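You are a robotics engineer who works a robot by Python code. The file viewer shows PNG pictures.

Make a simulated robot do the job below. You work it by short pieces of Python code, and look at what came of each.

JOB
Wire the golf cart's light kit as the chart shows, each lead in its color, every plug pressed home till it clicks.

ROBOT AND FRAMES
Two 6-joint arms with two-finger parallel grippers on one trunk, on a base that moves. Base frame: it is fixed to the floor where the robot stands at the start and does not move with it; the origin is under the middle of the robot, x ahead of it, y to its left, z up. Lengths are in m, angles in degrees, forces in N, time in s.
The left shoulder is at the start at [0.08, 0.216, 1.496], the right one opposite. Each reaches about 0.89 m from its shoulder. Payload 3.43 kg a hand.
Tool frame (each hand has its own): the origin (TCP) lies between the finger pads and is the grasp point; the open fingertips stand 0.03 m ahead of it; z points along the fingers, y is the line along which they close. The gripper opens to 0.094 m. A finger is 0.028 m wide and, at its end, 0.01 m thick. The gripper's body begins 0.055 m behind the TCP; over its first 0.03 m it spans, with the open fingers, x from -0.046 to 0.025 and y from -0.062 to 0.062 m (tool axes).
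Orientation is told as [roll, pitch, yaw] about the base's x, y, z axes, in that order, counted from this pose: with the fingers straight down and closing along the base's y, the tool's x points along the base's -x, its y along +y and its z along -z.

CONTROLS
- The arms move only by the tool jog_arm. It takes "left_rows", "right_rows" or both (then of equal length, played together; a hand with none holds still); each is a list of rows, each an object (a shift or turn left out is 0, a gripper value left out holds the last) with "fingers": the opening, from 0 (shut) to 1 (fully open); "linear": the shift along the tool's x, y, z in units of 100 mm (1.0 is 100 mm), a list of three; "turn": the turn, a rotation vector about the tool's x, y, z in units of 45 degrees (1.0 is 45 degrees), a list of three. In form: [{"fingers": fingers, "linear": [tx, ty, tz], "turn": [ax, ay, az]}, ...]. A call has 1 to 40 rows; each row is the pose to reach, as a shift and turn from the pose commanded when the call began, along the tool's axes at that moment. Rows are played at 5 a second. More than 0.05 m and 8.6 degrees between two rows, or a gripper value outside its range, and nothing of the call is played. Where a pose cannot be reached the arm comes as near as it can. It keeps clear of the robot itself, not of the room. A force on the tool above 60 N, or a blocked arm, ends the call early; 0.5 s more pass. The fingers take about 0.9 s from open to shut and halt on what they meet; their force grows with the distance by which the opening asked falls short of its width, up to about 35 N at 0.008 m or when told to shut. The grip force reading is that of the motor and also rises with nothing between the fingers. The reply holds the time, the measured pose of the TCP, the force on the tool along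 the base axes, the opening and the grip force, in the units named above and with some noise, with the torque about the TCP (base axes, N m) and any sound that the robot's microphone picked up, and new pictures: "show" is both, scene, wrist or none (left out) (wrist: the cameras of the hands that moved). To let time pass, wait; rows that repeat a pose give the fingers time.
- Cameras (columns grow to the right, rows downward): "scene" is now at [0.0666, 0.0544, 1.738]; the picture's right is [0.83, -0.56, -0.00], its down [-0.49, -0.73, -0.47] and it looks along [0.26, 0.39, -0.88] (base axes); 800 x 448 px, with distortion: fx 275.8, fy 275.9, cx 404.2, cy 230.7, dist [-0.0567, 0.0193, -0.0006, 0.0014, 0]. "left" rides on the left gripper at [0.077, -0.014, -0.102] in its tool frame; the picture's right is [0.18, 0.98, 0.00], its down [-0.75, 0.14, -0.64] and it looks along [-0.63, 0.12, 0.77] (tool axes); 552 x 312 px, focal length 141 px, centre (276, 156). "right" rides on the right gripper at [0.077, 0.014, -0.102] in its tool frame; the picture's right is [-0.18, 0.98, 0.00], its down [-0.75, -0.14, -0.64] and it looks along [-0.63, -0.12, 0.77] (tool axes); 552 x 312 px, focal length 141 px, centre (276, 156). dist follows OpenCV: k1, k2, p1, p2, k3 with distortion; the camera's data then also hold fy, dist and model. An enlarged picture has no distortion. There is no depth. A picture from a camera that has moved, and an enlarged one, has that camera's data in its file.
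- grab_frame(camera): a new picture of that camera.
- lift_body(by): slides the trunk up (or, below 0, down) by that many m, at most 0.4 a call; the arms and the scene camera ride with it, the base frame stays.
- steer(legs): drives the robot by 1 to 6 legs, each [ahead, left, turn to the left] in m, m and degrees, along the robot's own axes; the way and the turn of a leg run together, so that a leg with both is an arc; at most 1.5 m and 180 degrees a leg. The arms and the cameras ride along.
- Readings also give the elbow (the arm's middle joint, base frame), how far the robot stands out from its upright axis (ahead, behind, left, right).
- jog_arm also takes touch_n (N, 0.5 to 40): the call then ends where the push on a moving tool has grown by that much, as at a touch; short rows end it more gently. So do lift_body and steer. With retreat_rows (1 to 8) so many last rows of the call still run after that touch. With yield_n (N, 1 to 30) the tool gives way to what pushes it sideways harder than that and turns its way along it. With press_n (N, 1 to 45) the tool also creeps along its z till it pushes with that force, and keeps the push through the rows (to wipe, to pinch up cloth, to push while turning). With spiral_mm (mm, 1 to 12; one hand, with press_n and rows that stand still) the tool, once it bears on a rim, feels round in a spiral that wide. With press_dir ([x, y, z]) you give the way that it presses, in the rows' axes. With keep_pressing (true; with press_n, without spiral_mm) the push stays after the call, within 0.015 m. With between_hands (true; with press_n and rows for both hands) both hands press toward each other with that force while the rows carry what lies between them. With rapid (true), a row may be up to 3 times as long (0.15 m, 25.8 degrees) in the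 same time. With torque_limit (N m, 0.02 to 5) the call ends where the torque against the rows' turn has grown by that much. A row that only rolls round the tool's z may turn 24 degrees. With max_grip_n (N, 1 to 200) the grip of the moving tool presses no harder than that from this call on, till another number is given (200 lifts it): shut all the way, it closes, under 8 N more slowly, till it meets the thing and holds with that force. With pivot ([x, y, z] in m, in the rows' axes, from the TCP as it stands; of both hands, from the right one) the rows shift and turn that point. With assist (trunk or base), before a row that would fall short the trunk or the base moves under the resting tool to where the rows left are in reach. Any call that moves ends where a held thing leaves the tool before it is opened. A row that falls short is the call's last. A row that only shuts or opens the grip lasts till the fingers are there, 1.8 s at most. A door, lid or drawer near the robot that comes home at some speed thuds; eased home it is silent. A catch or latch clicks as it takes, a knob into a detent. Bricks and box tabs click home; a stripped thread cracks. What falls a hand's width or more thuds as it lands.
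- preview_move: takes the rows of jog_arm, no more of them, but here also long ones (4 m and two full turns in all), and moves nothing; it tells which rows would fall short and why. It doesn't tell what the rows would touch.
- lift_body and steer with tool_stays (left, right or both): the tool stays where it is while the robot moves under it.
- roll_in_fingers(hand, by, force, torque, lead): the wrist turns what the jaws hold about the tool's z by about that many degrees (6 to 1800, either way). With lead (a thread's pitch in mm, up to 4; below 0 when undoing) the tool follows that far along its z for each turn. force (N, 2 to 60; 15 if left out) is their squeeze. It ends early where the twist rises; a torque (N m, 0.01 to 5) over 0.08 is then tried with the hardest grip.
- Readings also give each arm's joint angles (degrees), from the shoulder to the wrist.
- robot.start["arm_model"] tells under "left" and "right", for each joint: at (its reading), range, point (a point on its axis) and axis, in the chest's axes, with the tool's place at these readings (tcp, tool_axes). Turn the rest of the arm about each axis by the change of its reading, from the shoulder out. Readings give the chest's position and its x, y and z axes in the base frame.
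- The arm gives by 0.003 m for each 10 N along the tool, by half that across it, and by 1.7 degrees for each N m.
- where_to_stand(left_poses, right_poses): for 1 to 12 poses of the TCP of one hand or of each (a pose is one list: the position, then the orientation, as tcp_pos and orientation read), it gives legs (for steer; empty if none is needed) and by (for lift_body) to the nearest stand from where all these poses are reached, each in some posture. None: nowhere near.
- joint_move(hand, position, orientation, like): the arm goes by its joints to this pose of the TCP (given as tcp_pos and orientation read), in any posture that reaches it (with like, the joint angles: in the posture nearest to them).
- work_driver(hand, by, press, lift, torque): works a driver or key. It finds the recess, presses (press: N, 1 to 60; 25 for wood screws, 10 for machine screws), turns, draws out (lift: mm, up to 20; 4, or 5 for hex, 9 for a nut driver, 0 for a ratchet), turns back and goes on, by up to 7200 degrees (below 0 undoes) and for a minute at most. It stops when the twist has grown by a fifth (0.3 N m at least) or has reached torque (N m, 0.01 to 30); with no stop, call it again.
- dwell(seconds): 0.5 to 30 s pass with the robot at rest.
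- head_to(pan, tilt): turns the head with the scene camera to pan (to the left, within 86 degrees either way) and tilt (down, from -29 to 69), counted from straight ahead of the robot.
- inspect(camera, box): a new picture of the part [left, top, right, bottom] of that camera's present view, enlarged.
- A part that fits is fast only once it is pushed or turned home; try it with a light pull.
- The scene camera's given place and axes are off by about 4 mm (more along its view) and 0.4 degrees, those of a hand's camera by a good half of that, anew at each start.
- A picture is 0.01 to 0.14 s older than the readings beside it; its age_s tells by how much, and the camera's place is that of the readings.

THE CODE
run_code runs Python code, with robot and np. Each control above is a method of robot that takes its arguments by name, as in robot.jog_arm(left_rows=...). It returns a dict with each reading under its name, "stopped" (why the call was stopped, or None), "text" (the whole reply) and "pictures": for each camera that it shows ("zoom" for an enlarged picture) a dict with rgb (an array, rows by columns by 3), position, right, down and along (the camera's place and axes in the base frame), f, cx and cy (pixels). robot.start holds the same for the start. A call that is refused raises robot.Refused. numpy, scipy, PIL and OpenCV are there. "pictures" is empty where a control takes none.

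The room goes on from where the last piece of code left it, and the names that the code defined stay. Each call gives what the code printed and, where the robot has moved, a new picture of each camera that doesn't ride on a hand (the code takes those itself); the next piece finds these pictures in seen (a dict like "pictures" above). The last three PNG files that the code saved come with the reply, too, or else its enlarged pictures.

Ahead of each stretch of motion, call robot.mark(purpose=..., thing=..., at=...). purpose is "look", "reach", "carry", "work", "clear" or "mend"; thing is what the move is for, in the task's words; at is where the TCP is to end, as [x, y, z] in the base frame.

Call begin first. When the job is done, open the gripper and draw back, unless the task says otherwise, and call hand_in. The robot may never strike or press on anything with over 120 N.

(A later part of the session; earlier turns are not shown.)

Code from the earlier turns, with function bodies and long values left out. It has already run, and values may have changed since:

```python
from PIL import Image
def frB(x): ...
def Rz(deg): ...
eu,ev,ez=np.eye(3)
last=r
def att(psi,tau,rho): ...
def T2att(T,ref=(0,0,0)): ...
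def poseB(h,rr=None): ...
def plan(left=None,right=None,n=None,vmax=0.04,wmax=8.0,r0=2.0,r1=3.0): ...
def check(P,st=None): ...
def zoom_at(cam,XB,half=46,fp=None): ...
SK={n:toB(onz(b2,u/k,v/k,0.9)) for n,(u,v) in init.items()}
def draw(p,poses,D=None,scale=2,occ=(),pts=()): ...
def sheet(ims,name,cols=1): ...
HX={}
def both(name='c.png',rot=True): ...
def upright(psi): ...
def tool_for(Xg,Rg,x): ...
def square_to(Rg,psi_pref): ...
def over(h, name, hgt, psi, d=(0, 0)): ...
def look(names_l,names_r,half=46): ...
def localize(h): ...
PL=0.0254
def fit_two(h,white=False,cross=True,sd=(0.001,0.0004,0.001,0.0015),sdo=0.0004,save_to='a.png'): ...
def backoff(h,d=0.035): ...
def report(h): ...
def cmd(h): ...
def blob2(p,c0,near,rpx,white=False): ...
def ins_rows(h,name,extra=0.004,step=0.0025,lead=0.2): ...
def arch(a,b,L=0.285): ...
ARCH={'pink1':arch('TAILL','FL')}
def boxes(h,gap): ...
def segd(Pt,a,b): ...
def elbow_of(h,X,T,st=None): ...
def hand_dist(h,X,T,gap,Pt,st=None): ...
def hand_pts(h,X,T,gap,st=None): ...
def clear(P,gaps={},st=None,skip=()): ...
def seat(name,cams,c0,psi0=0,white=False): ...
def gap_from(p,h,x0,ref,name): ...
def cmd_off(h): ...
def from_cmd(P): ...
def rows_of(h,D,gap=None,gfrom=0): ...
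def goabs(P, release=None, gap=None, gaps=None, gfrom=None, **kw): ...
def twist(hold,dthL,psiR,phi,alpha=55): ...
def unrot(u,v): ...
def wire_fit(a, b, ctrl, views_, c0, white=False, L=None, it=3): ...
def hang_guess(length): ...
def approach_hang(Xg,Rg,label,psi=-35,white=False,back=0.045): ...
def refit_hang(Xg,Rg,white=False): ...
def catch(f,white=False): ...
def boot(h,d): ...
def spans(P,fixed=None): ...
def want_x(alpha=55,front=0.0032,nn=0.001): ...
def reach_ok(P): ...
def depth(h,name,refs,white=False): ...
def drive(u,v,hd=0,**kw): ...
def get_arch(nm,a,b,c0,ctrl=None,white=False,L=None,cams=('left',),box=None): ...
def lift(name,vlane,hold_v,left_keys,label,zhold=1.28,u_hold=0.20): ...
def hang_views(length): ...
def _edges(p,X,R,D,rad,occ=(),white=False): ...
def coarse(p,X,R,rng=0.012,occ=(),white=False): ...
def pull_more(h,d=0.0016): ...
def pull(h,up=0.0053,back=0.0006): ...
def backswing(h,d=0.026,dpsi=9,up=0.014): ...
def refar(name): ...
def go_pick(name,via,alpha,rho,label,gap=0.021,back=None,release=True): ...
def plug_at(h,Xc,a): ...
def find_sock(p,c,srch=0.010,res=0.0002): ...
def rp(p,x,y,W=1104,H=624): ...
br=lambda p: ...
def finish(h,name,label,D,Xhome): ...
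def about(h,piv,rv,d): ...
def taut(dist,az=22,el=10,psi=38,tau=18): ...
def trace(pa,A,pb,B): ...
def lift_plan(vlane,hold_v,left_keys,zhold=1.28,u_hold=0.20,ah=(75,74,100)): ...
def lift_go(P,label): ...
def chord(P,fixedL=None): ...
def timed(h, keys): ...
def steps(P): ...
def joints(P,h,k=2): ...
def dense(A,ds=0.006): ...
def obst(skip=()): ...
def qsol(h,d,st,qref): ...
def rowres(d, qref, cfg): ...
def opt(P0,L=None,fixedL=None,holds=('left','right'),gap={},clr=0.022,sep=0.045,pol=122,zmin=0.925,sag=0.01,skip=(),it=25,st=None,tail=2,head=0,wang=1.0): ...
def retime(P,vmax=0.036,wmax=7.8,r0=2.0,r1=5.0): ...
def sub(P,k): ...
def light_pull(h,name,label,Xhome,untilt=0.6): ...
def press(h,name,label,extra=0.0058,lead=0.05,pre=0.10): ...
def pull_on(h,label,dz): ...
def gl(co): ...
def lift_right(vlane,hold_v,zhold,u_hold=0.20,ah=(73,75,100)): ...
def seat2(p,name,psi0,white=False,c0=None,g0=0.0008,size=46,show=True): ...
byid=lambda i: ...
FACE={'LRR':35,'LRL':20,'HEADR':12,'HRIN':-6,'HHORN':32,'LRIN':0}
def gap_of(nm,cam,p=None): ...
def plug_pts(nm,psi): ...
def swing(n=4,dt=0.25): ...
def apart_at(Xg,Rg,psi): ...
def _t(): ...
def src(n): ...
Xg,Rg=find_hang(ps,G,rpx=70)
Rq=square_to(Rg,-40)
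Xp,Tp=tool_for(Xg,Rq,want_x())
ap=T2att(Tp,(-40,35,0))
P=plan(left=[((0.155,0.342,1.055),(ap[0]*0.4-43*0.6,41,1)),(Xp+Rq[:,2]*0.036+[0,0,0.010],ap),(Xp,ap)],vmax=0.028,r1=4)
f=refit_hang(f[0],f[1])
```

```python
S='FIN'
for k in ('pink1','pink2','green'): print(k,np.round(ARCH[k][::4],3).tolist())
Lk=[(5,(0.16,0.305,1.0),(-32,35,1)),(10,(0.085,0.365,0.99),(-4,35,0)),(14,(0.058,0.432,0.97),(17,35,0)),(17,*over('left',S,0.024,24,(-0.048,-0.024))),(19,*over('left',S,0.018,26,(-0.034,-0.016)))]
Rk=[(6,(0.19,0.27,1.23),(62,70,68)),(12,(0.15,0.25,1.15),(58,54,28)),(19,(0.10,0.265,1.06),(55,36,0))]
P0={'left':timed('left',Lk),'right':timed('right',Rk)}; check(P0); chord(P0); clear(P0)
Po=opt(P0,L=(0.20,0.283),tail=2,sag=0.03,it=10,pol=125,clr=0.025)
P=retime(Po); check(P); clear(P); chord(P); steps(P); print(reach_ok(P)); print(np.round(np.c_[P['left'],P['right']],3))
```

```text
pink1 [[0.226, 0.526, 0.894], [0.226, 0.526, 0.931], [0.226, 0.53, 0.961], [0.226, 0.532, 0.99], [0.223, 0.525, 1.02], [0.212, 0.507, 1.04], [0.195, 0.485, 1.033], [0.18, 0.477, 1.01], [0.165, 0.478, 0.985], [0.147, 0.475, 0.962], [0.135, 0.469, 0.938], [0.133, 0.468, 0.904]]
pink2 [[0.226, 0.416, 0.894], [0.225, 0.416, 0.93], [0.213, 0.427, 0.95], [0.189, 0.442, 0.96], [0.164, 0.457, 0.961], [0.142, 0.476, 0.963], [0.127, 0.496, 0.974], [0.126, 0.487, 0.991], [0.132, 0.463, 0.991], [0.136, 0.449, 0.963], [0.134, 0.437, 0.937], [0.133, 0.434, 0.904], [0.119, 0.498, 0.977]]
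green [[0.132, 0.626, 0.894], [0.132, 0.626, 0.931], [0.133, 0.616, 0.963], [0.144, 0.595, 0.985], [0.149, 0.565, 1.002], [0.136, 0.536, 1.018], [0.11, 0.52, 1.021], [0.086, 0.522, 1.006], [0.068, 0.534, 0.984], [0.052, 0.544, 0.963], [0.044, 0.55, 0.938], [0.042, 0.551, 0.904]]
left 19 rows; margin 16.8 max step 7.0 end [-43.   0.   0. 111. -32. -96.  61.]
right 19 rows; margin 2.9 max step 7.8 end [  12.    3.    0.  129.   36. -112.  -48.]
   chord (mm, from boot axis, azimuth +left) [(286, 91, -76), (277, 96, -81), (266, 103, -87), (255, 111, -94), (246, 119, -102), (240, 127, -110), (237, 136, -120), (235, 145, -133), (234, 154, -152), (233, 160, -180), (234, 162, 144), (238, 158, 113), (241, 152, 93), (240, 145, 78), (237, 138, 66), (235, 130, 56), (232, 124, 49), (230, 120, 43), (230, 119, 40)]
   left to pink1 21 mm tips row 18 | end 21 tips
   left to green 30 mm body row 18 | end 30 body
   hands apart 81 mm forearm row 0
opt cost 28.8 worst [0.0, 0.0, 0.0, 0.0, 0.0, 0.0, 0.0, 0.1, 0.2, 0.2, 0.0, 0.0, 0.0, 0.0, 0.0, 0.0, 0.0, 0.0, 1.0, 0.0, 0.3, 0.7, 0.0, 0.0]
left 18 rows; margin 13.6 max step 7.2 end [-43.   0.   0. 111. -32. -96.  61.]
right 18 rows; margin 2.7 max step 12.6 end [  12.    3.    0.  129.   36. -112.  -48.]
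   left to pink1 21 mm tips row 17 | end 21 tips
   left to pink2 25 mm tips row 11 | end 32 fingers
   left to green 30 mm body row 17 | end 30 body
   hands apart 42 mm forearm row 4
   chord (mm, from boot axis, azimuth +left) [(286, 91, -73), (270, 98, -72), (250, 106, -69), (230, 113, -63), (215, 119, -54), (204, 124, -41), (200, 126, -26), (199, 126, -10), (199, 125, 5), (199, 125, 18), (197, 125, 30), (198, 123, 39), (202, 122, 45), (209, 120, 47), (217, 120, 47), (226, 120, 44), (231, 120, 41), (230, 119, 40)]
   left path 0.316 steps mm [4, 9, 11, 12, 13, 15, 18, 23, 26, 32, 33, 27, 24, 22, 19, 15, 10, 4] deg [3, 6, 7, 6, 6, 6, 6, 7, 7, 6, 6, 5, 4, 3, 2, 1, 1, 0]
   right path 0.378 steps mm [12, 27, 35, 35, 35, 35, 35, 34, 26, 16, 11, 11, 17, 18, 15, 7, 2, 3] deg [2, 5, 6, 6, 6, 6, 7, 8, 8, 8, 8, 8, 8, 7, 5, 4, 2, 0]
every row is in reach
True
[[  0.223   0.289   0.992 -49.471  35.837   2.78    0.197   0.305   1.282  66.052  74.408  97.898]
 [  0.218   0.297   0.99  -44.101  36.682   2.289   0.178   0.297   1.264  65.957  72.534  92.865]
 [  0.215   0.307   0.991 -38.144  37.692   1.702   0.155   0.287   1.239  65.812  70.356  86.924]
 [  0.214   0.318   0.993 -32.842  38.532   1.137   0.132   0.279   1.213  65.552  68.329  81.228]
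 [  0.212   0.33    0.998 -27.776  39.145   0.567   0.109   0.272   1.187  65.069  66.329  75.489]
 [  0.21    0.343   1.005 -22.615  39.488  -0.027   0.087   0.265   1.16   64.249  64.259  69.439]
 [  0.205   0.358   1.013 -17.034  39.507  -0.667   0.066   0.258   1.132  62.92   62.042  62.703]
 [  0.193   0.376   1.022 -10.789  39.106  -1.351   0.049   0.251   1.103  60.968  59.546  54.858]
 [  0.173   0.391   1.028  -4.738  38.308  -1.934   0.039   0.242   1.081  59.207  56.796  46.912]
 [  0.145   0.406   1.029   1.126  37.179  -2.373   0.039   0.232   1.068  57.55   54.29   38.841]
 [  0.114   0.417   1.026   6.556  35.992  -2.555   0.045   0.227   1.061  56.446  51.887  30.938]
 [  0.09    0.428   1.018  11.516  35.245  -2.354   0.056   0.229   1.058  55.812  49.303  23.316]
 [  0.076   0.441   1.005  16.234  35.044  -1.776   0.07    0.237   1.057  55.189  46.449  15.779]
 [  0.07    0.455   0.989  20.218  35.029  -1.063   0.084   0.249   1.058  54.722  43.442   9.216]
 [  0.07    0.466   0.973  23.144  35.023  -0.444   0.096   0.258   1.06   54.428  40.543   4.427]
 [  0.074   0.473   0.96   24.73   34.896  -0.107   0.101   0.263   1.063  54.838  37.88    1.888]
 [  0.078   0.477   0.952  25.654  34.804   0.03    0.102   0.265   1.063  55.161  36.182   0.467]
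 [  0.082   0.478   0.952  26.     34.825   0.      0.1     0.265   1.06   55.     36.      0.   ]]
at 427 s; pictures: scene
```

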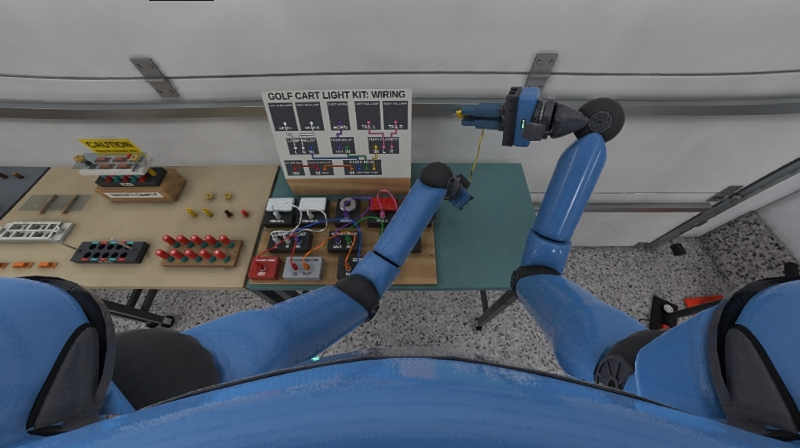

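```python
_rowres0=rowres
def wire_left(d):
    bl=boot('left',d['left'])+ez*0.025; br_=boot('right',d['right']); s_=np.linspace(0.12,0.8,9)[:,None]
    return hand_dist('left',d['left'][:3],att(*d['left'][3:]),0.011,bl+(br_-bl)*s_)
def rowres(d,qref,cfg):
    return np.r_[_rowres0(d,qref,cfg),max(0.,0.022-wire_left(d)[0])/0.004]
print([(round(wire_left({h:P[h][i] for h in P})[0]*1000),wire_left({h:P[h][i] for h in P})[1]) for i in range(len(P['left']))])
P1={h:P[h].copy() for h in P}
Po=opt(P1,L=(0.212,0.283),tail=2,sag=0.03,it=10,pol=125,clr=0.025,sep=0.05)
P=retime(Po); check(P); clear(P); chord(P); steps(P); print(reach_ok(P)); print(np.round(np.c_[P['left'],P['right']],3))
print([(round(wire_left({h:P[h][i] for h in P})[0]*1000),wire_left({h:P[h][i] for h in P})[1]) for i in range(len(P['left']))])
```

```text
[(15, 'motor'), (17, 'motor'), (14, 'motor'), (11, 'motor'), (3, 'motor'), (10, 'motor'), (-2, 'body'), (-1, 'body'), (5, 'fingers'), (4, 'fingers'), (5, 'fingers'), (7, 'fingers'), (9, 'fingers'), (11, 'fingers'), (12, 'fingers'), (12, 'fingers'), (11, 'body'), (10, 'body')]
opt cost 36.1 worst [0.0, 0.0, 0.0, 0.0, 0.0, 0.0, 0.2, 0.3, 0.4, 0.3, 0.0, 0.0, 0.0, 0.0, 0.0, 0.0, 0.0, 0.0, 0.0, 0.0, 0.2, 0.1, 0.2, 0.0, 1.3]
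left 20 rows; margin 18.4 max step 9.1 end [-43.   0.   0. 111. -32. -96.  61.]
right 20 rows; margin 2.4 max step 12.9 end [  12.    3.    0.  129.   36. -112.  -48.]
   left to pink1 21 mm tips row 19 | end 21 tips
   left to pink2 24 mm camera row 6 | end 32 fingers
   left to green 30 mm body row 19 | end 30 body
   hands apart 77 mm forearm row 1
   chord (mm, from boot axis, azimuth +left) [(283, 91, -72), (263, 98, -70), (242, 106, -65), (226, 113, -57), (216, 119, -47), (211, 123, -34), (211, 125, -20), (211, 125, -4), (211, 125, 10), (211, 125, 24), (211, 125, 35), (210, 124, 43), (211, 123, 47), (212, 122, 47), (215, 121, 47), (218, 121, 47), (224, 120, 45), (229, 120, 43), (232, 120, 41), (230, 119, 40)]
   left path 0.33 steps mm [5, 11, 13, 13, 13, 14, 17, 22, 28, 33, 35, 30, 21, 17, 16, 13, 11, 9, 6, 3] deg [2, 5, 5, 5, 4, 4, 4, 4, 4, 5, 6, 7, 8, 8, 8, 7, 5, 4, 2, 1]
   right path 0.402 steps mm [13, 28, 36, 36, 36, 36, 36, 34, 26, 19, 13, 11, 16, 19, 18, 13, 6, 2, 1, 3] deg [2, 5, 6, 6, 6, 6, 7, 8, 8, 8, 8, 8, 8, 7, 5, 3, 3, 2, 1, 0]
every row is in reach
True
[[  0.225   0.291   0.994 -50.557  37.11    3.099   0.197   0.305   1.281  65.775  74.518  98.126]
 [  0.224   0.301   0.997 -47.47   40.547   3.325   0.176   0.297   1.264  65.066  72.888  93.541]
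 [  0.223   0.313   1.001 -43.596  44.153   3.634   0.15    0.287   1.241  64.174  70.812  87.775]
 [  0.223   0.325   1.006 -39.795  47.223   4.017   0.124   0.279   1.217  63.23   68.7    81.983]
 [  0.222   0.337   1.011 -36.072  49.941   4.544   0.099   0.271   1.193  62.166  66.508  76.036]
 [  0.22    0.349   1.017 -32.402  52.366   5.31    0.075   0.263   1.168  60.894  64.178  69.756]
 [  0.214   0.363   1.024 -28.958  54.646   6.608   0.053   0.255   1.14   59.278  61.597  62.826]
 [  0.202   0.38    1.03  -25.442  56.604   8.353   0.038   0.245   1.111  57.027  58.717  54.837]
 [  0.18    0.397   1.033 -21.378  57.347   9.679   0.031   0.233   1.089  54.739  55.892  46.606]
 [  0.149   0.411   1.032 -16.431  56.537  10.149   0.032   0.22    1.075  52.866  53.503  38.276]
 [  0.116   0.422   1.027 -10.704  54.416   9.783   0.04    0.212   1.069  51.873  51.613  30.167]
 [  0.088   0.429   1.019  -4.656  51.732   8.998   0.051   0.211   1.067  51.966  49.794  22.659]
 [  0.073   0.438   1.008   1.791  49.113   8.114   0.064   0.22    1.066  52.869  47.734  15.784]
 [  0.068   0.449   0.995   8.304  46.424   7.002   0.078   0.234   1.066  53.819  45.442   9.878]
 [  0.067   0.459   0.982  14.319  43.438   5.46    0.09    0.248   1.065  54.212  43.079   5.545]
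 [  0.069   0.467   0.972  19.173  40.41    3.629   0.098   0.258   1.063  54.12   40.983   2.958]
 [  0.073   0.472   0.963  22.507  37.716   1.911   0.101   0.262   1.063  54.443  38.831   1.606]
 [  0.076   0.476   0.955  24.742  35.655   0.583   0.102   0.264   1.063  54.937  36.986   0.807]
 [  0.08    0.478   0.951  26.125  34.412  -0.232   0.101   0.265   1.062  55.244  35.78    0.244]
 [  0.082   0.478   0.952  26.     34.825   0.      0.1     0.265   1.06   55.     36.      0.   ]]
[(17, 'motor'), (21, 'motor'), (23, 'motor'), (24, 'motor'), (22, 'motor'), (24, 'motor'), (23, 'fingers'), (21, 'body'), (21, 'fingers'), (21, 'fingers'), (22, 'fingers'), (23, 'fingers'), (23, 'fingers'), (22, 'fingers'), (20, 'fingers'), (18, 'fingers'), (16, 'fingers'), (13, 'body'), (10, 'body'), (10, 'body')]
at 427 s; pictures: scene
```

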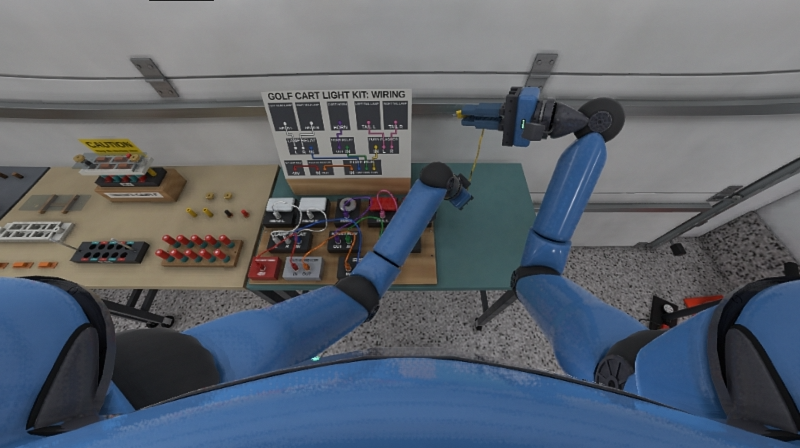

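```python
robot.mark(purpose='carry',thing='yellow lead to TURN FLASHER IN',at=frB(P['left'][-1,:3]).tolist()); goabs(P)
q=zoom_at('scene',np.array([0.12,0.42,0.98]),90); Image.fromarray(q['rgb']).save('b.png'); both()
```

```text
t 432.0 stopped None stand [-0.3574  0.449   0.0762  1.4004]
  left [0.0828 0.4793 0.9529] [25.7 34.5 -0. ] F [ 0.3 -0.3 -0.1] gap 0.0113 34.5 q [-42.7, 0.6, 0.0, 111.2, -32.0, -96.4, 60.4]
  right [0.0991 0.2662 1.0612] [55.  35.8 -0.1] F [-0.4 -0.2 -0.6] gap 0.0111 34.9 q [12.3, 2.9, 0.0, 129.4, 35.7, -112.2, -47.5]
  > left joints allow a turn about the tool's z of: [230.0, -110.0]
  > right joints allow a turn about the tool's z of: [220.0, -120.0]
   left measured - commanded mm [0.3 0.8 0.6] deg [-0.13  0.24 -0.22] 4
   right measured - commanded mm [-0.5  0.9  0.5] deg [-0.09  0.02  0.05] 2
at 432 s; pictures: scene, b.png, c.png
```

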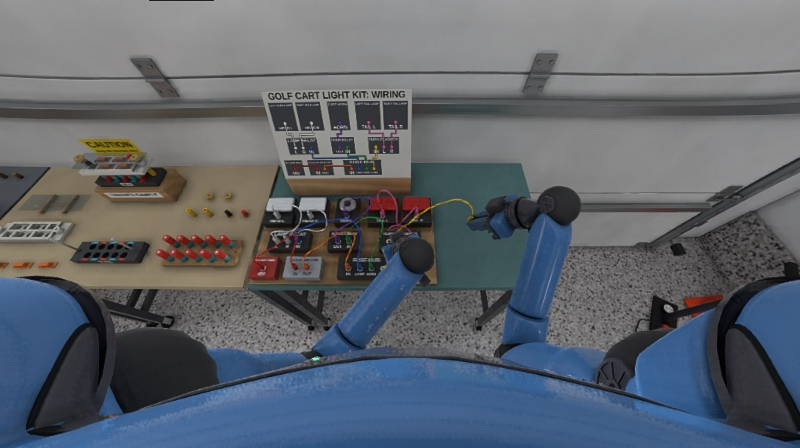

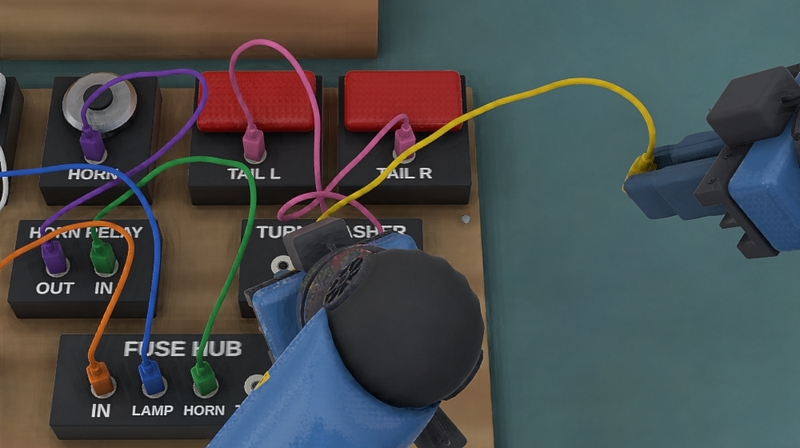

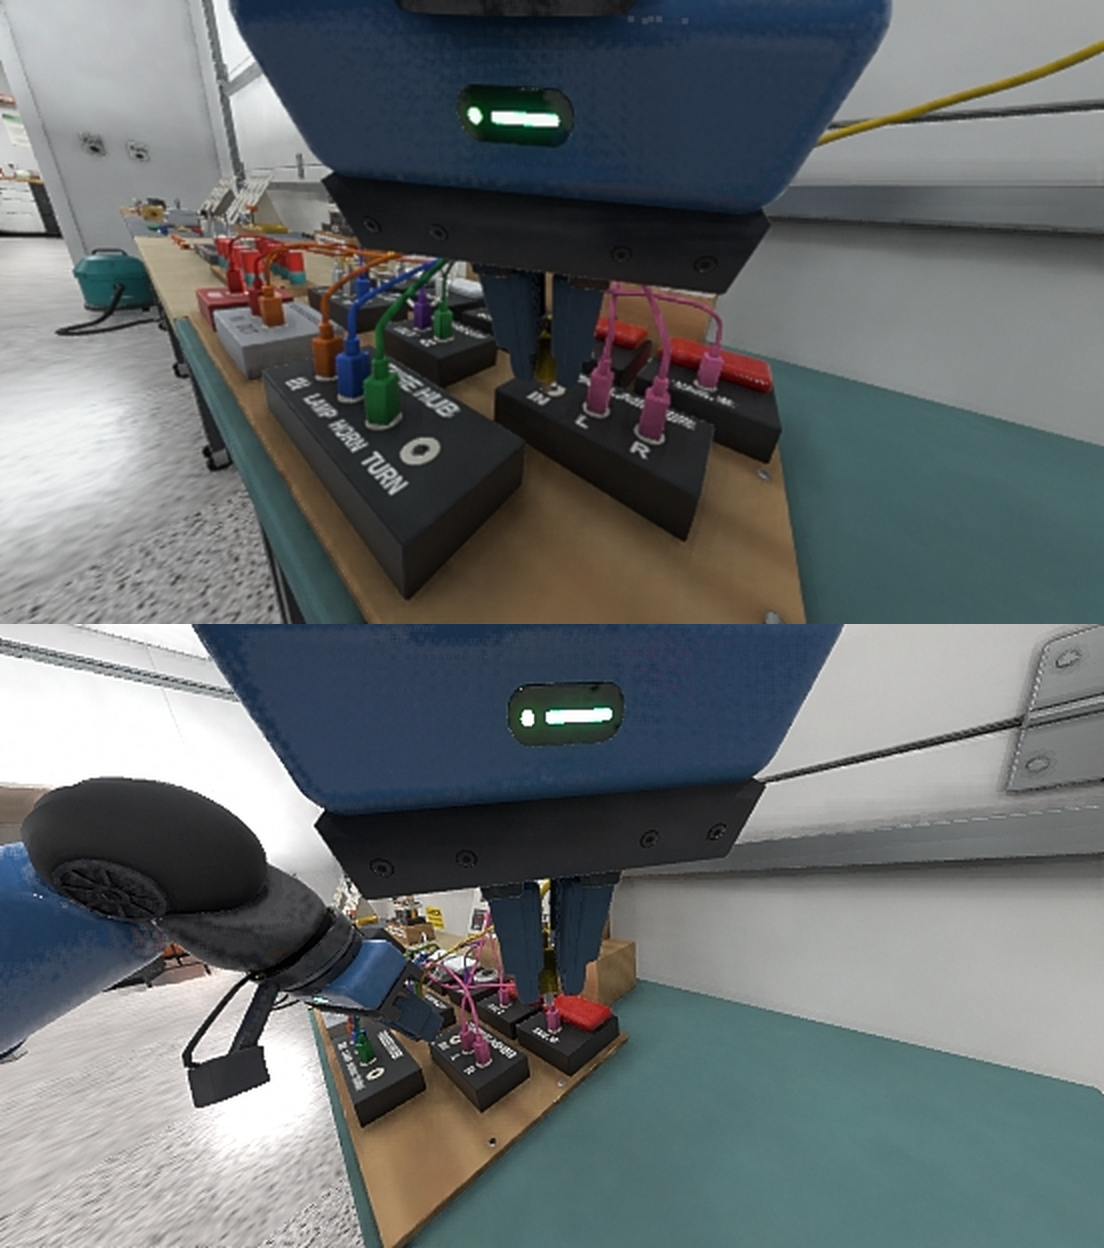

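```python
look(['HTURN','FIN'],['HTURN','FIN']); localize('left'); localize('right')
HX['left'],_=fit_two('left',save_to='a.png'); report('left')
Xo,ao=over('left','FIN',0.010,26); print(Xo,ao)
P=plan(left=[(Xo+[-0.009,-0.004,0.003],ao),(Xo,ao)],vmax=0.014); check(P); clear(P)
q=zoom_at('right',np.array([0.11,0.47,0.96]),60); q2=zoom_at('left',np.array([0.133,0.48,0.93]),70)
sheet([Image.fromarray(x['rgb']).resize((1104,624),Image.LANCZOS).rotate(180) for x in (q,q2)],'b.png')
```

```text
left 583 [('HTURN', [0.1, 1.0], 0.96)]
left 584 []
right 585 [('HTURN', [0.0, 1.2], 0.94)]
right 586 []
left located: shift mm [ 0.13 -0.52 -0.46] turn 0.01 n 1 rms 0.01
right located: shift mm [ 0.03 -0.21 -0.38] turn 0.01 n 1 rms 0.05
left in hand [-1.83  0.11 28.92 54.73  0.06  0.32] n 54 7 rms 0.66
left plug front clear of fingertips mm 2.68 tip edge middle at n 0.87
[0.1164 0.4943 0.9438] [26.     35.2661  0.    ]
left 5 rows; margin 19.2 max step 1.6 end [-38.   2.   0. 107. -31. -92.  58.]
   left to pink1 6 mm fingers row 4 | end 6 fingers
   left to pink2 5 mm body row 4 | end 5 body
   left to green -5 mm body row 4 | end -5 body
   hands apart 109 mm forearm row 1
at 432 s; pictures: a.png, b.png
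```

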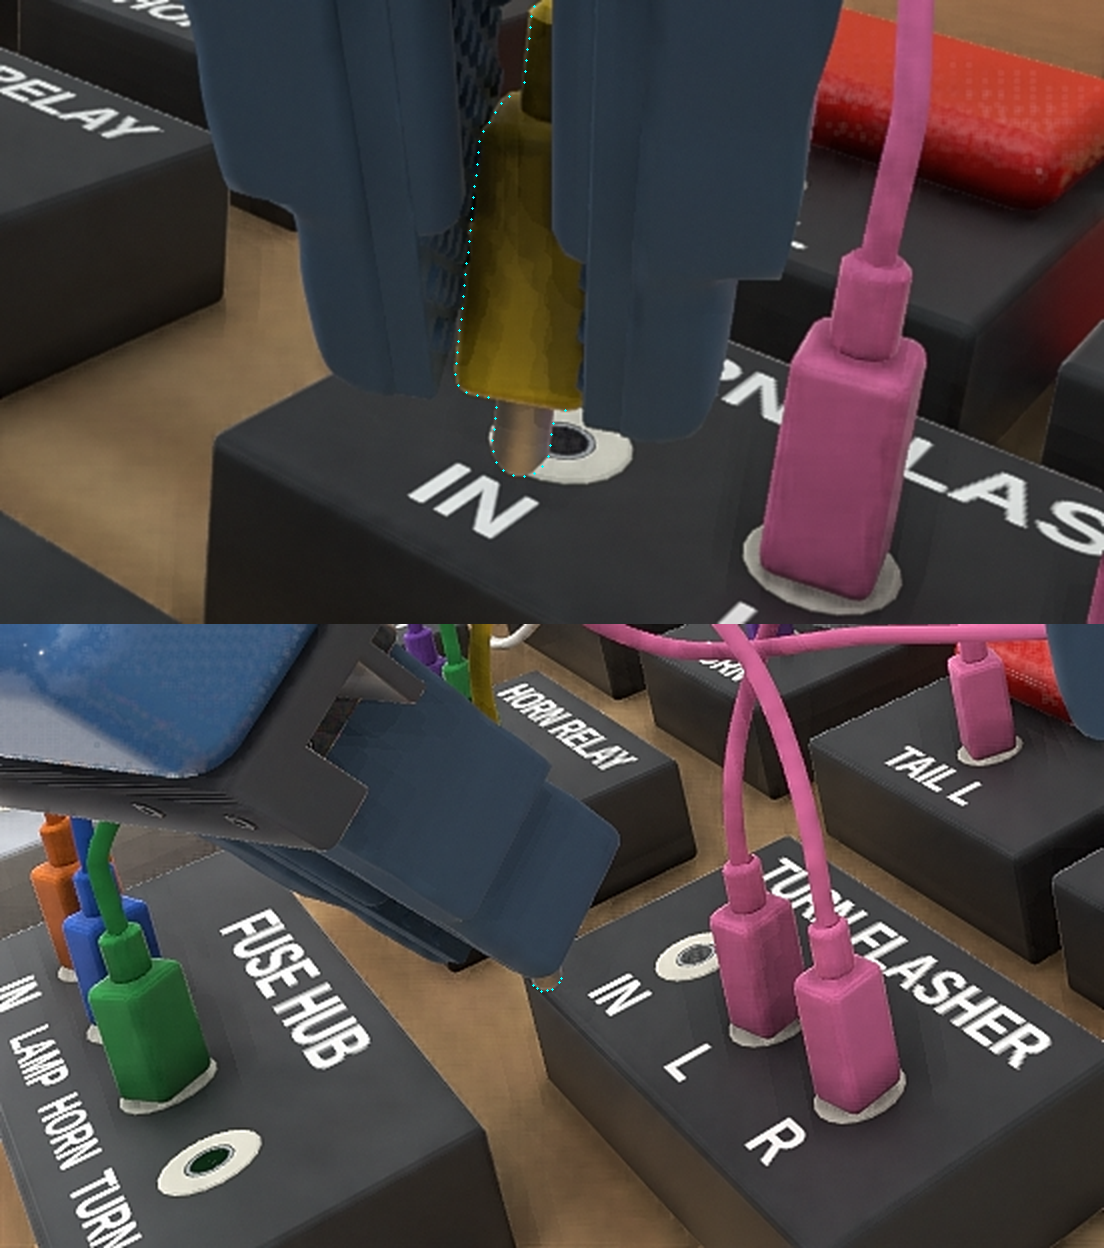

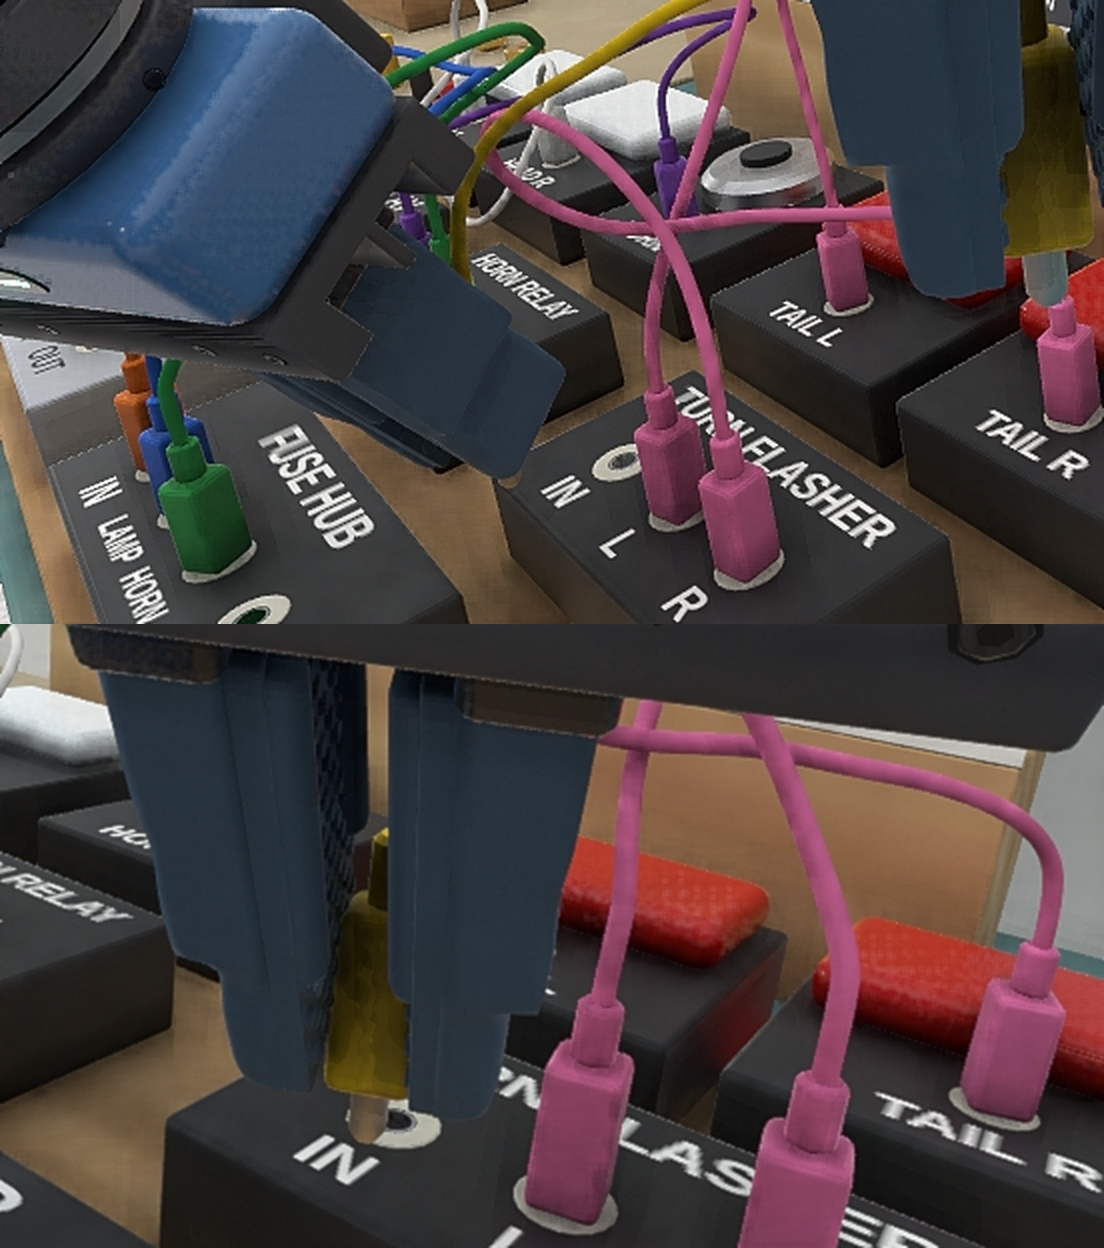

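```python
Xo,ao=over('left','FIN',0.010,26,d=(-0.0004,0.0))
P=plan(left=[(Xo+[-0.009,-0.004,0.002],ao),(Xo,ao)],vmax=0.012)
robot.mark(purpose='carry',thing='yellow plug to TURN FLASHER IN',at=frB(Xo).tolist()); goabs(P)
look(['HTURN','FIN'],['HTURN','FIN']); localize('left'); localize('right')
HX['left'],_=fit_two('left',sd=(0.0006,0.0003,0.0006,0.0008),save_to='a.png'); report('left'); D,Xh=ins_rows('left','FIN')
q=zoom_at('right',np.array([0.11,0.47,0.96]),60); q2=zoom_at('scene',np.array([0.11,0.48,0.96]),60)
sheet([Image.fromarray(q['rgb']).resize((800,448),Image.LANCZOS).rotate(180),Image.fromarray(q2['rgb'])],'b.png')
```

```text
t 433.4 stopped None stand [-0.3575  0.4489  0.0762  1.4004]
  left [0.116  0.4936 0.9439] [25.9 35.5  0.2] F [ 0.1 -0.4 -0.9] gap 0.0113 34.8 q [-38.1, 2.5, 0.0, 106.9, -31.5, -91.6, 57.8]
  right [0.0991 0.2661 1.0612] [55.  35.8 -0.1] F [ 1.  -0.4  0.1] gap 0.0111 34.8 q [12.3, 3.0, 0.0, 129.4, 35.7, -112.2, -47.5]
  > left joints allow a turn about the tool's z of: [230.0, -110.0]
   left measured - commanded mm [-0.1 -0.6  0. ] deg [ 0.16 -0.13 -0.22] 5
left 591 [('HTURN', [0.6, 1.7], 0.95)]
left 592 [('FIN', [1.0, 1.4], 0.96)]
right 593 [('HTURN', [-0.0, 1.2], 0.94)]
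right 594 []
left located: shift mm [-0.46 -1.09 -0.5 ] turn 0.02 n 2 rms 0.31
right located: shift mm [ 0.05 -0.21 -0.36] turn 0.01 n 1 rms 0.04
left in hand [-1.88  0.06 28.89 54.94 -0.04 -0.19] n 49 6 rms 0.77
left plug front clear of fingertips mm 2.67 tip edge middle at n 0.9
tip over socket mm [-0.51 -1.73  9.7 ] axis [ 0.006  0.005 -1.   ]
at 433 s; pictures: scene, a.png, b.png
```

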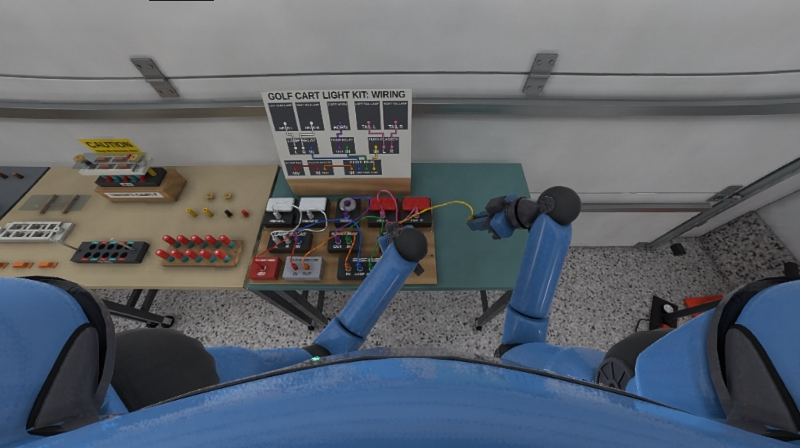

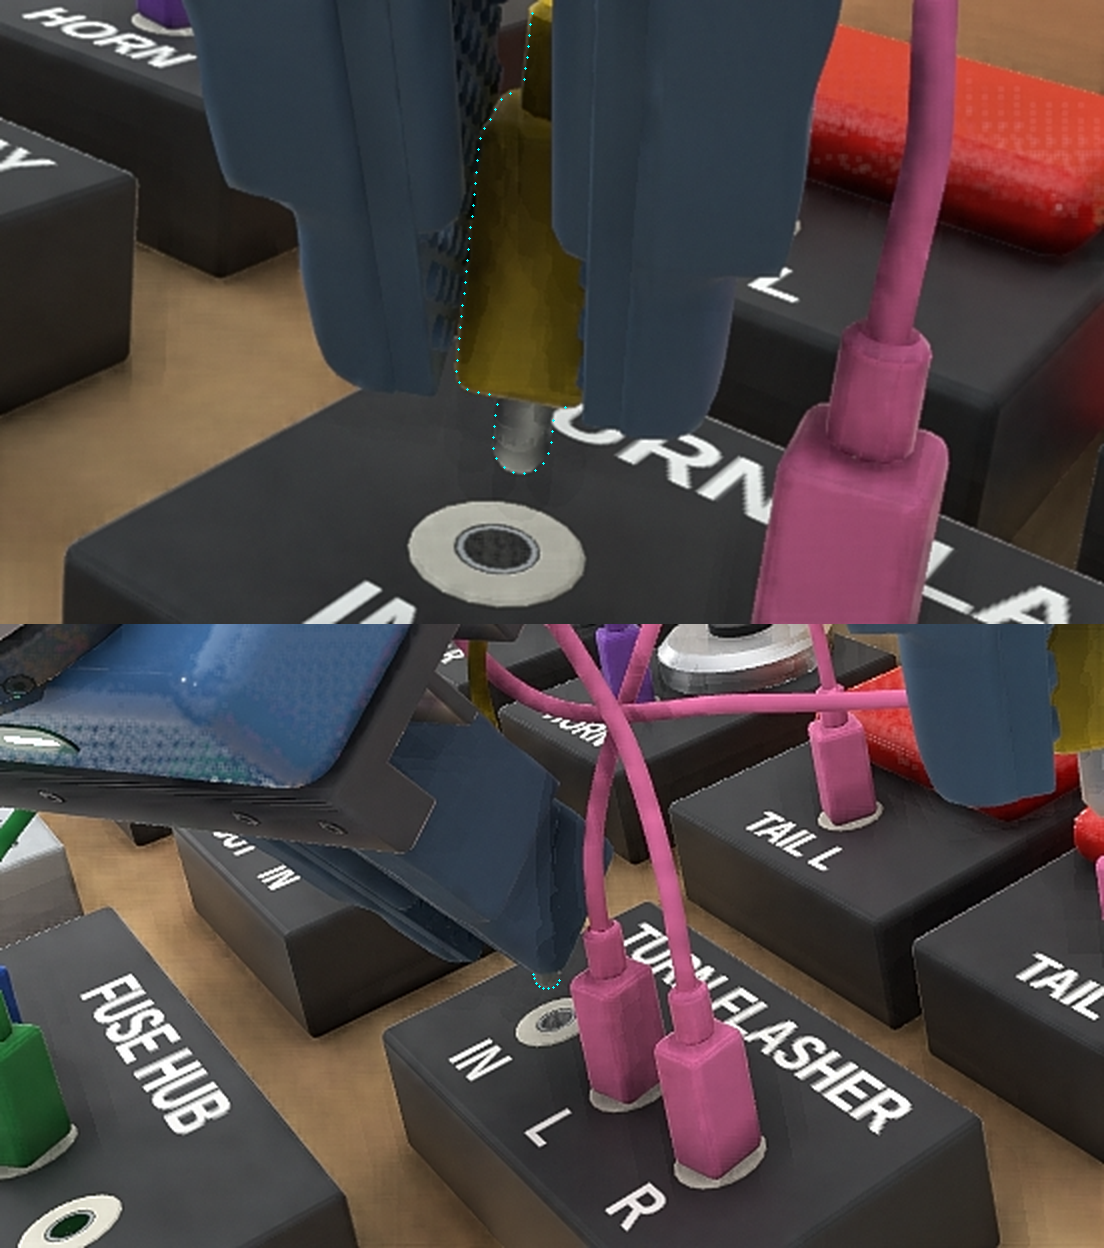

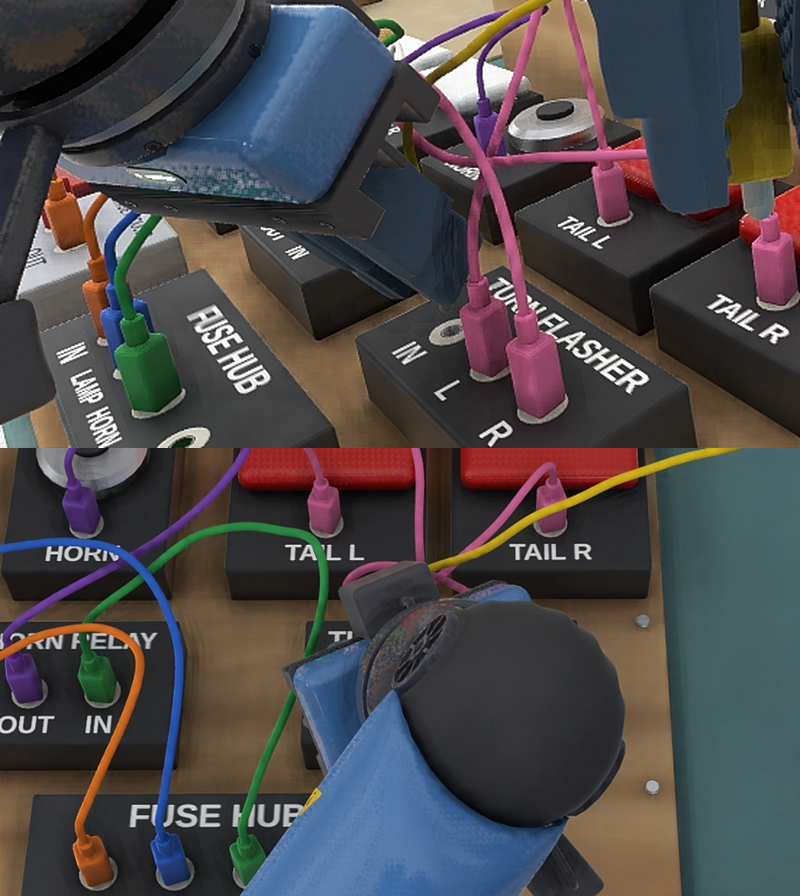

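```python
ok=press('left','FIN','yellow plug into TURN FLASHER IN',extra=0.0058); print(ok)
depth('left','FIN',['HTURN'])
q2=zoom_at('scene',np.array([0.11,0.48,0.96]),60); Image.fromarray(q2['rgb']).save('b.png')
```

```text
tip over socket mm [-0.51 -1.73  9.7 ] axis [ 0.006  0.005 -1.   ]
t 435.7 stopped None stand [-0.3616  0.449   0.0816  1.4001]
  left [0.1165 0.4953 0.9239] [25.5 34.9 -0.9] F [-1.8 -0.8 13.2] gap 0.0113 34.6 q [-37.3, 2.1, 0.0, 103.9, -30.6, -88.6, 59.6]
  right [0.0972 0.2652 1.0612] [54.8 35.9 -0.3] F [ 0.1 -0.3 -0.9] gap 0.0111 35.4 q [12.3, 2.9, 0.0, 129.4, 35.7, -112.2, -47.6]
  > left joints allow a turn about the tool's z of: [230.0, -110.0]
  > heard: snap
   left measured - commanded mm [-1.  -1.1  5.1] deg [-0.06 -0.84  0.27] 6
from home mm [-0.34 -0.2  -0.51]
t 436.6 stopped None stand [-0.3578  0.4484  0.0653  1.3997]
  left [0.116  0.4945 0.924 ] [25.6 34.9 -0.2] F [-0.1 -2.4 -2.6] gap 0.0113 34.6 q [-37.4, 1.8, 0.0, 104.4, -30.6, -88.8, 59.0]
  right [0.0998 0.2645 1.0607] [55.  35.9 -0.1] F [-0.4 -1.   0.9] gap 0.0111 34.6 q [12.3, 3.0, 0.0, 129.4, 35.8, -112.3, -47.5]
  > left joints allow a turn about the tool's z of: [230.0, -110.0]
   left measured - commanded mm [-1.  -1.7 -1.8] deg [-0.09  0.09 -0.2 ] 7
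after pull, from home mm [-0.86 -1.04 -0.47]
True
left located: shift mm [0.34 0.02 0.15] turn 0.0 n 1 rms 0.03
left in hand [-2.02  0.04 28.96 54.97  0.    0.  ] n 40 0 rms 0.55
FIN front face over socket mm [0.07 0.03 0.17]
at 437 s; pictures: scene, a.png, b.png
```

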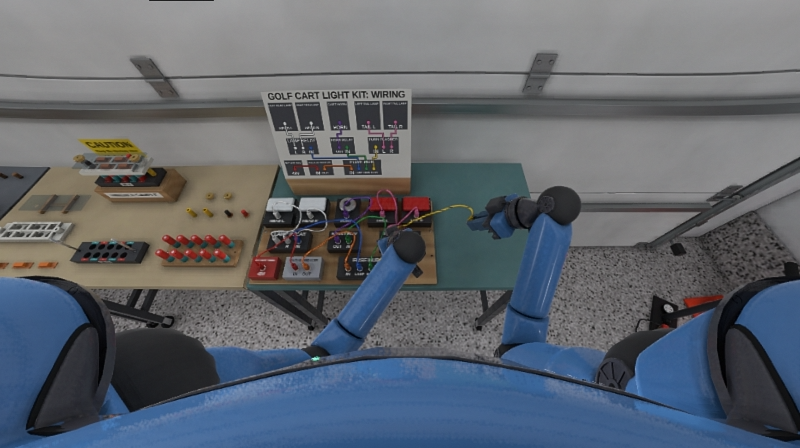

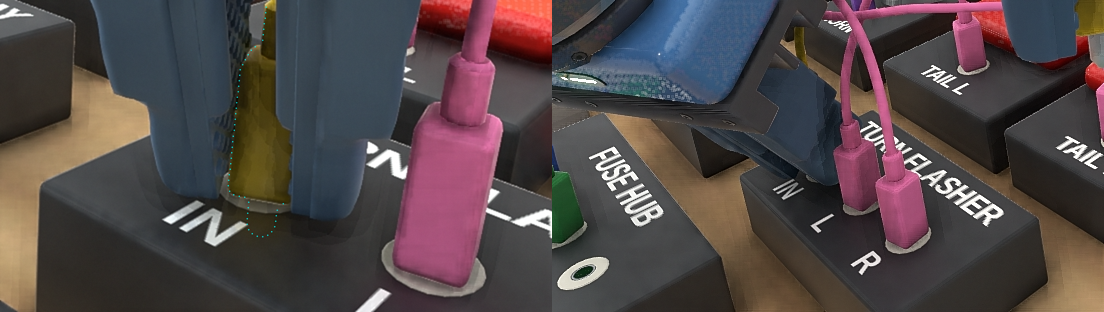

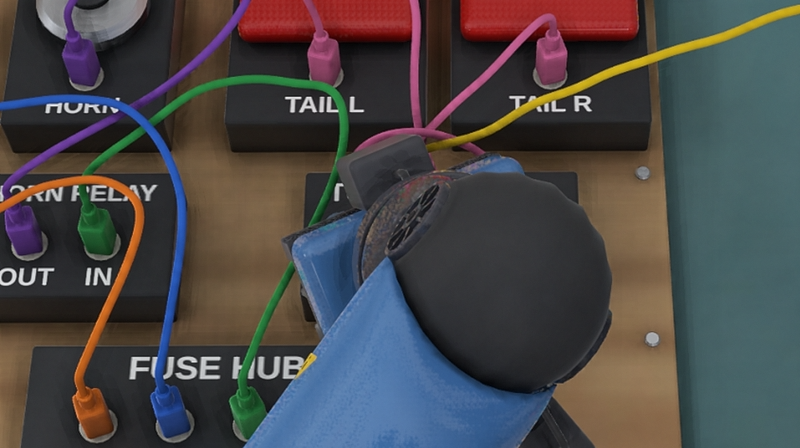

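```python
FACE['FIN']=26; ims=[]
for nm,cam in (('FL','left'),('FR','left'),('TAILR','left'),('HHORN','left')):
    im,g=gap_of(nm,cam); ims.append(im)
sheet(ims,'b.png',4)
ARCH['yplug']=SK['FIN']+np.outer(np.arange(0.005,0.05,0.008),ez)
Lk=[(3,*backoff('left',0.034)),(6,(0.035,0.468,0.962),(16,35,0)),(9,(-0.012,0.505,0.968),(0,35,0)),(12,(-0.032,0.59,0.975),(-16,35,0)),(16,(-0.045,0.675,0.985),(-28,35,0))]
Xo,ao=over('right','HTURN',0.020,38,(-0.022,-0.022))
Rk=[(4,(0.096,0.272,1.056),(55,36,0)),(9,(0.065,0.325,1.02),(52,36,0)),(13,(0.022,0.425,0.975),(44,35,0)),(16,Xo,ao)]
P={'left':timed('left',Lk),'right':timed('right',Rk)}; check(P); joints(P,'left'); joints(P,'right'); clear(P,{'left':0.02}); chord(P,SK['FIN']+[0,0,0.035]); steps(P); print(reach_ok(P))
```

```text
FL left gap 0.53 +- 0.07 face 12 side -0.07 tilt [ 0.6 -0.3] inl 50 / 66 ring shift mm [ 0.43 -0.47] px/mm 5.7
FR left gap 0.64 +- 0.06 face 11 side 0.05 tilt [-0.3 -0.9] inl 64 / 82 ring shift mm [ 0.42 -0.51] px/mm 6.0
TAILR left gap 0.61 +- 0.06 face 18 side -0.03 tilt [ 0.2 -0.2] inl 49 / 58 ring shift mm [ 0.17 -0.36] px/mm 3.7
HHORN left gap 0.43 +- 0.04 face 33 side -0.02 tilt [-0.1 -0.3] inl 32 / 85 ring shift mm [ 0.38 -0.56] px/mm 5.7
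left 16 rows; margin 3.0 max step 18.3 end [ 27. -33.   0. 143.  28. -89. -50.]
right 16 rows; margin 2.8 max step 8.5 end [-43. -14.   0. 126.  -3. -77.   5.]
[[-38   2   0 106 -31 -90  59]
 [-40   1   0 110 -32 -95  59]
 [-46  -3   0 116 -32 -96  58]
 [-50 -10   0 124 -30 -95  53]
 [-47 -20   0 133 -25 -88  42]
 [-31 -31   0 140 -11 -76  19]
 [ -3 -36   0 144  10 -74 -17]
 [ 23 -34   0 144  26 -86 -46]]
[[  12    3    0  129   36 -112  -47]
 [  12    2    0  130   35 -111  -47]
 [  10    1    0  130   35 -110  -47]
 [   7   -3    0  131   32 -106  -45]
 [   1   -8    0  133   28 -100  -42]
 [ -12  -13    0  133   20  -90  -31]
 [ -27  -15    0  131   10  -82  -15]
 [ -40  -14    0  127   -1  -77    1]]
   left to pink1 1 mm fingers row 1 | end 241 tips
   left to pink2 9 mm body row 0 | end 208 tips
   left to green -5 mm body row 0 | end 123 tips
   left to yplug -5 mm tips row 0 | end 218 tips
   hands apart 102 mm body row 6
   chord (mm, from boot axis, azimuth +left) [(258, 123, 30), (256, 123, 30), (254, 123, 30), (250, 123, 29), (245, 123, 28), (235, 123, 27), (222, 122, 25), (208, 122, 23), (194, 121, 20), (175, 120, 15), (154, 119, 8), (135, 117, -1), (123, 115, -11), (117, 111, -21), (115, 107, -30), (116, 105, -34)]
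   left path 0.338 steps mm [9, 13, 13, 18, 26, 23, 19, 22, 21, 26, 32, 30, 28, 28, 22, 9] deg [0, 0, 0, 2, 4, 4, 5, 6, 6, 6, 6, 5, 4, 4, 3, 1]
   right path 0.261 steps mm [1, 2, 3, 4, 7, 12, 16, 18, 19, 25, 32, 33, 28, 27, 25, 11] deg [0, 0, 0, 0, 0, 0, 1, 1, 1, 1, 2, 2, 2, 2, 2, 1]
left hand would fall short: row 15, 16 (row 15: the arm would meet the robot's body; short by 0.017 m and 2.0 degrees; no clear posture reaches the last pose from here; it does with the base 0.0 m ahead and 0.1 to the left; it does with the tool turned by [2.0, 15.0, 0.0] degrees about the base axes; with assist the robot looks for a place from which the rows are in reach)
False
at 437 s; pictures: scene, b.png
```

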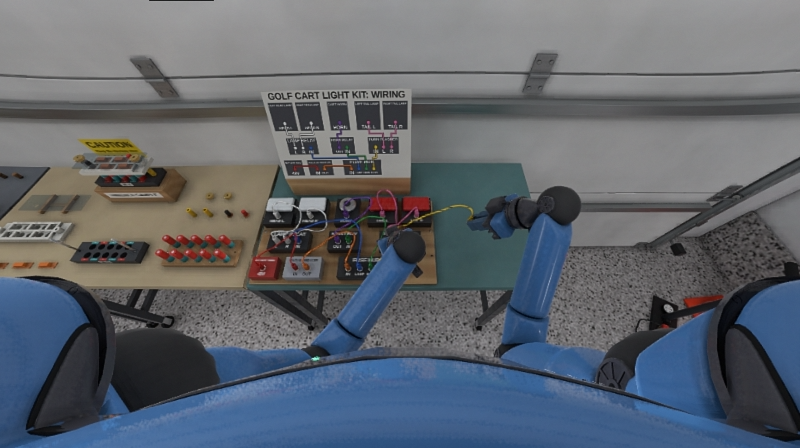

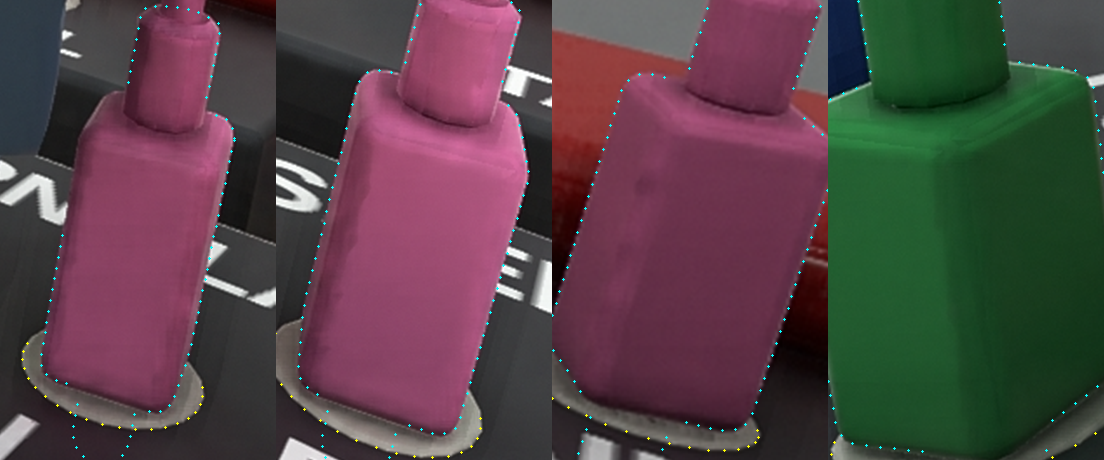

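```python
p=zoom_at('left',SK['FL']+[-0.004,0.008,0.02],46); X,T=poseB('left'); g=last['left_finger_gap']/2
pts=[X+T@np.array([x,-(g+w),z]) for x,w,z in ((0.014,0.017,0.01),(0.014,0.019,0.01),(0.014,0.015,0.01),(0.014,0.01,0.03),(0.014,0.017,-0.01),(0,0.017,0.01))]
Rf=upright(12); Xf=SK['FL']-Rf[:,0]*PL/2
draw(p,[(Xf,Rf)],pts=np.array(pts)).rotate(180).save('a.png')
cs=np.array([Xf+Rf@np.array([-PL/2,a*0.006,b*0.006]) for a in(-1,1) for b in(-1,1)]); print(np.round((cs-X)@T*1000,1))
q=zoom_at('right',SK['FL']+[-0.004,0.008,0.02],46); draw(q,[],pts=np.array(pts)).rotate(180).save('b.png')
```

```text
[[ -3.4 -26.4  14.5]
 [  6.2 -23.6   7.9]
 [ -1.  -38.1  12.9]
 [  8.5 -35.2   6.2]]
at 437 s; pictures: a.png, b.png
```

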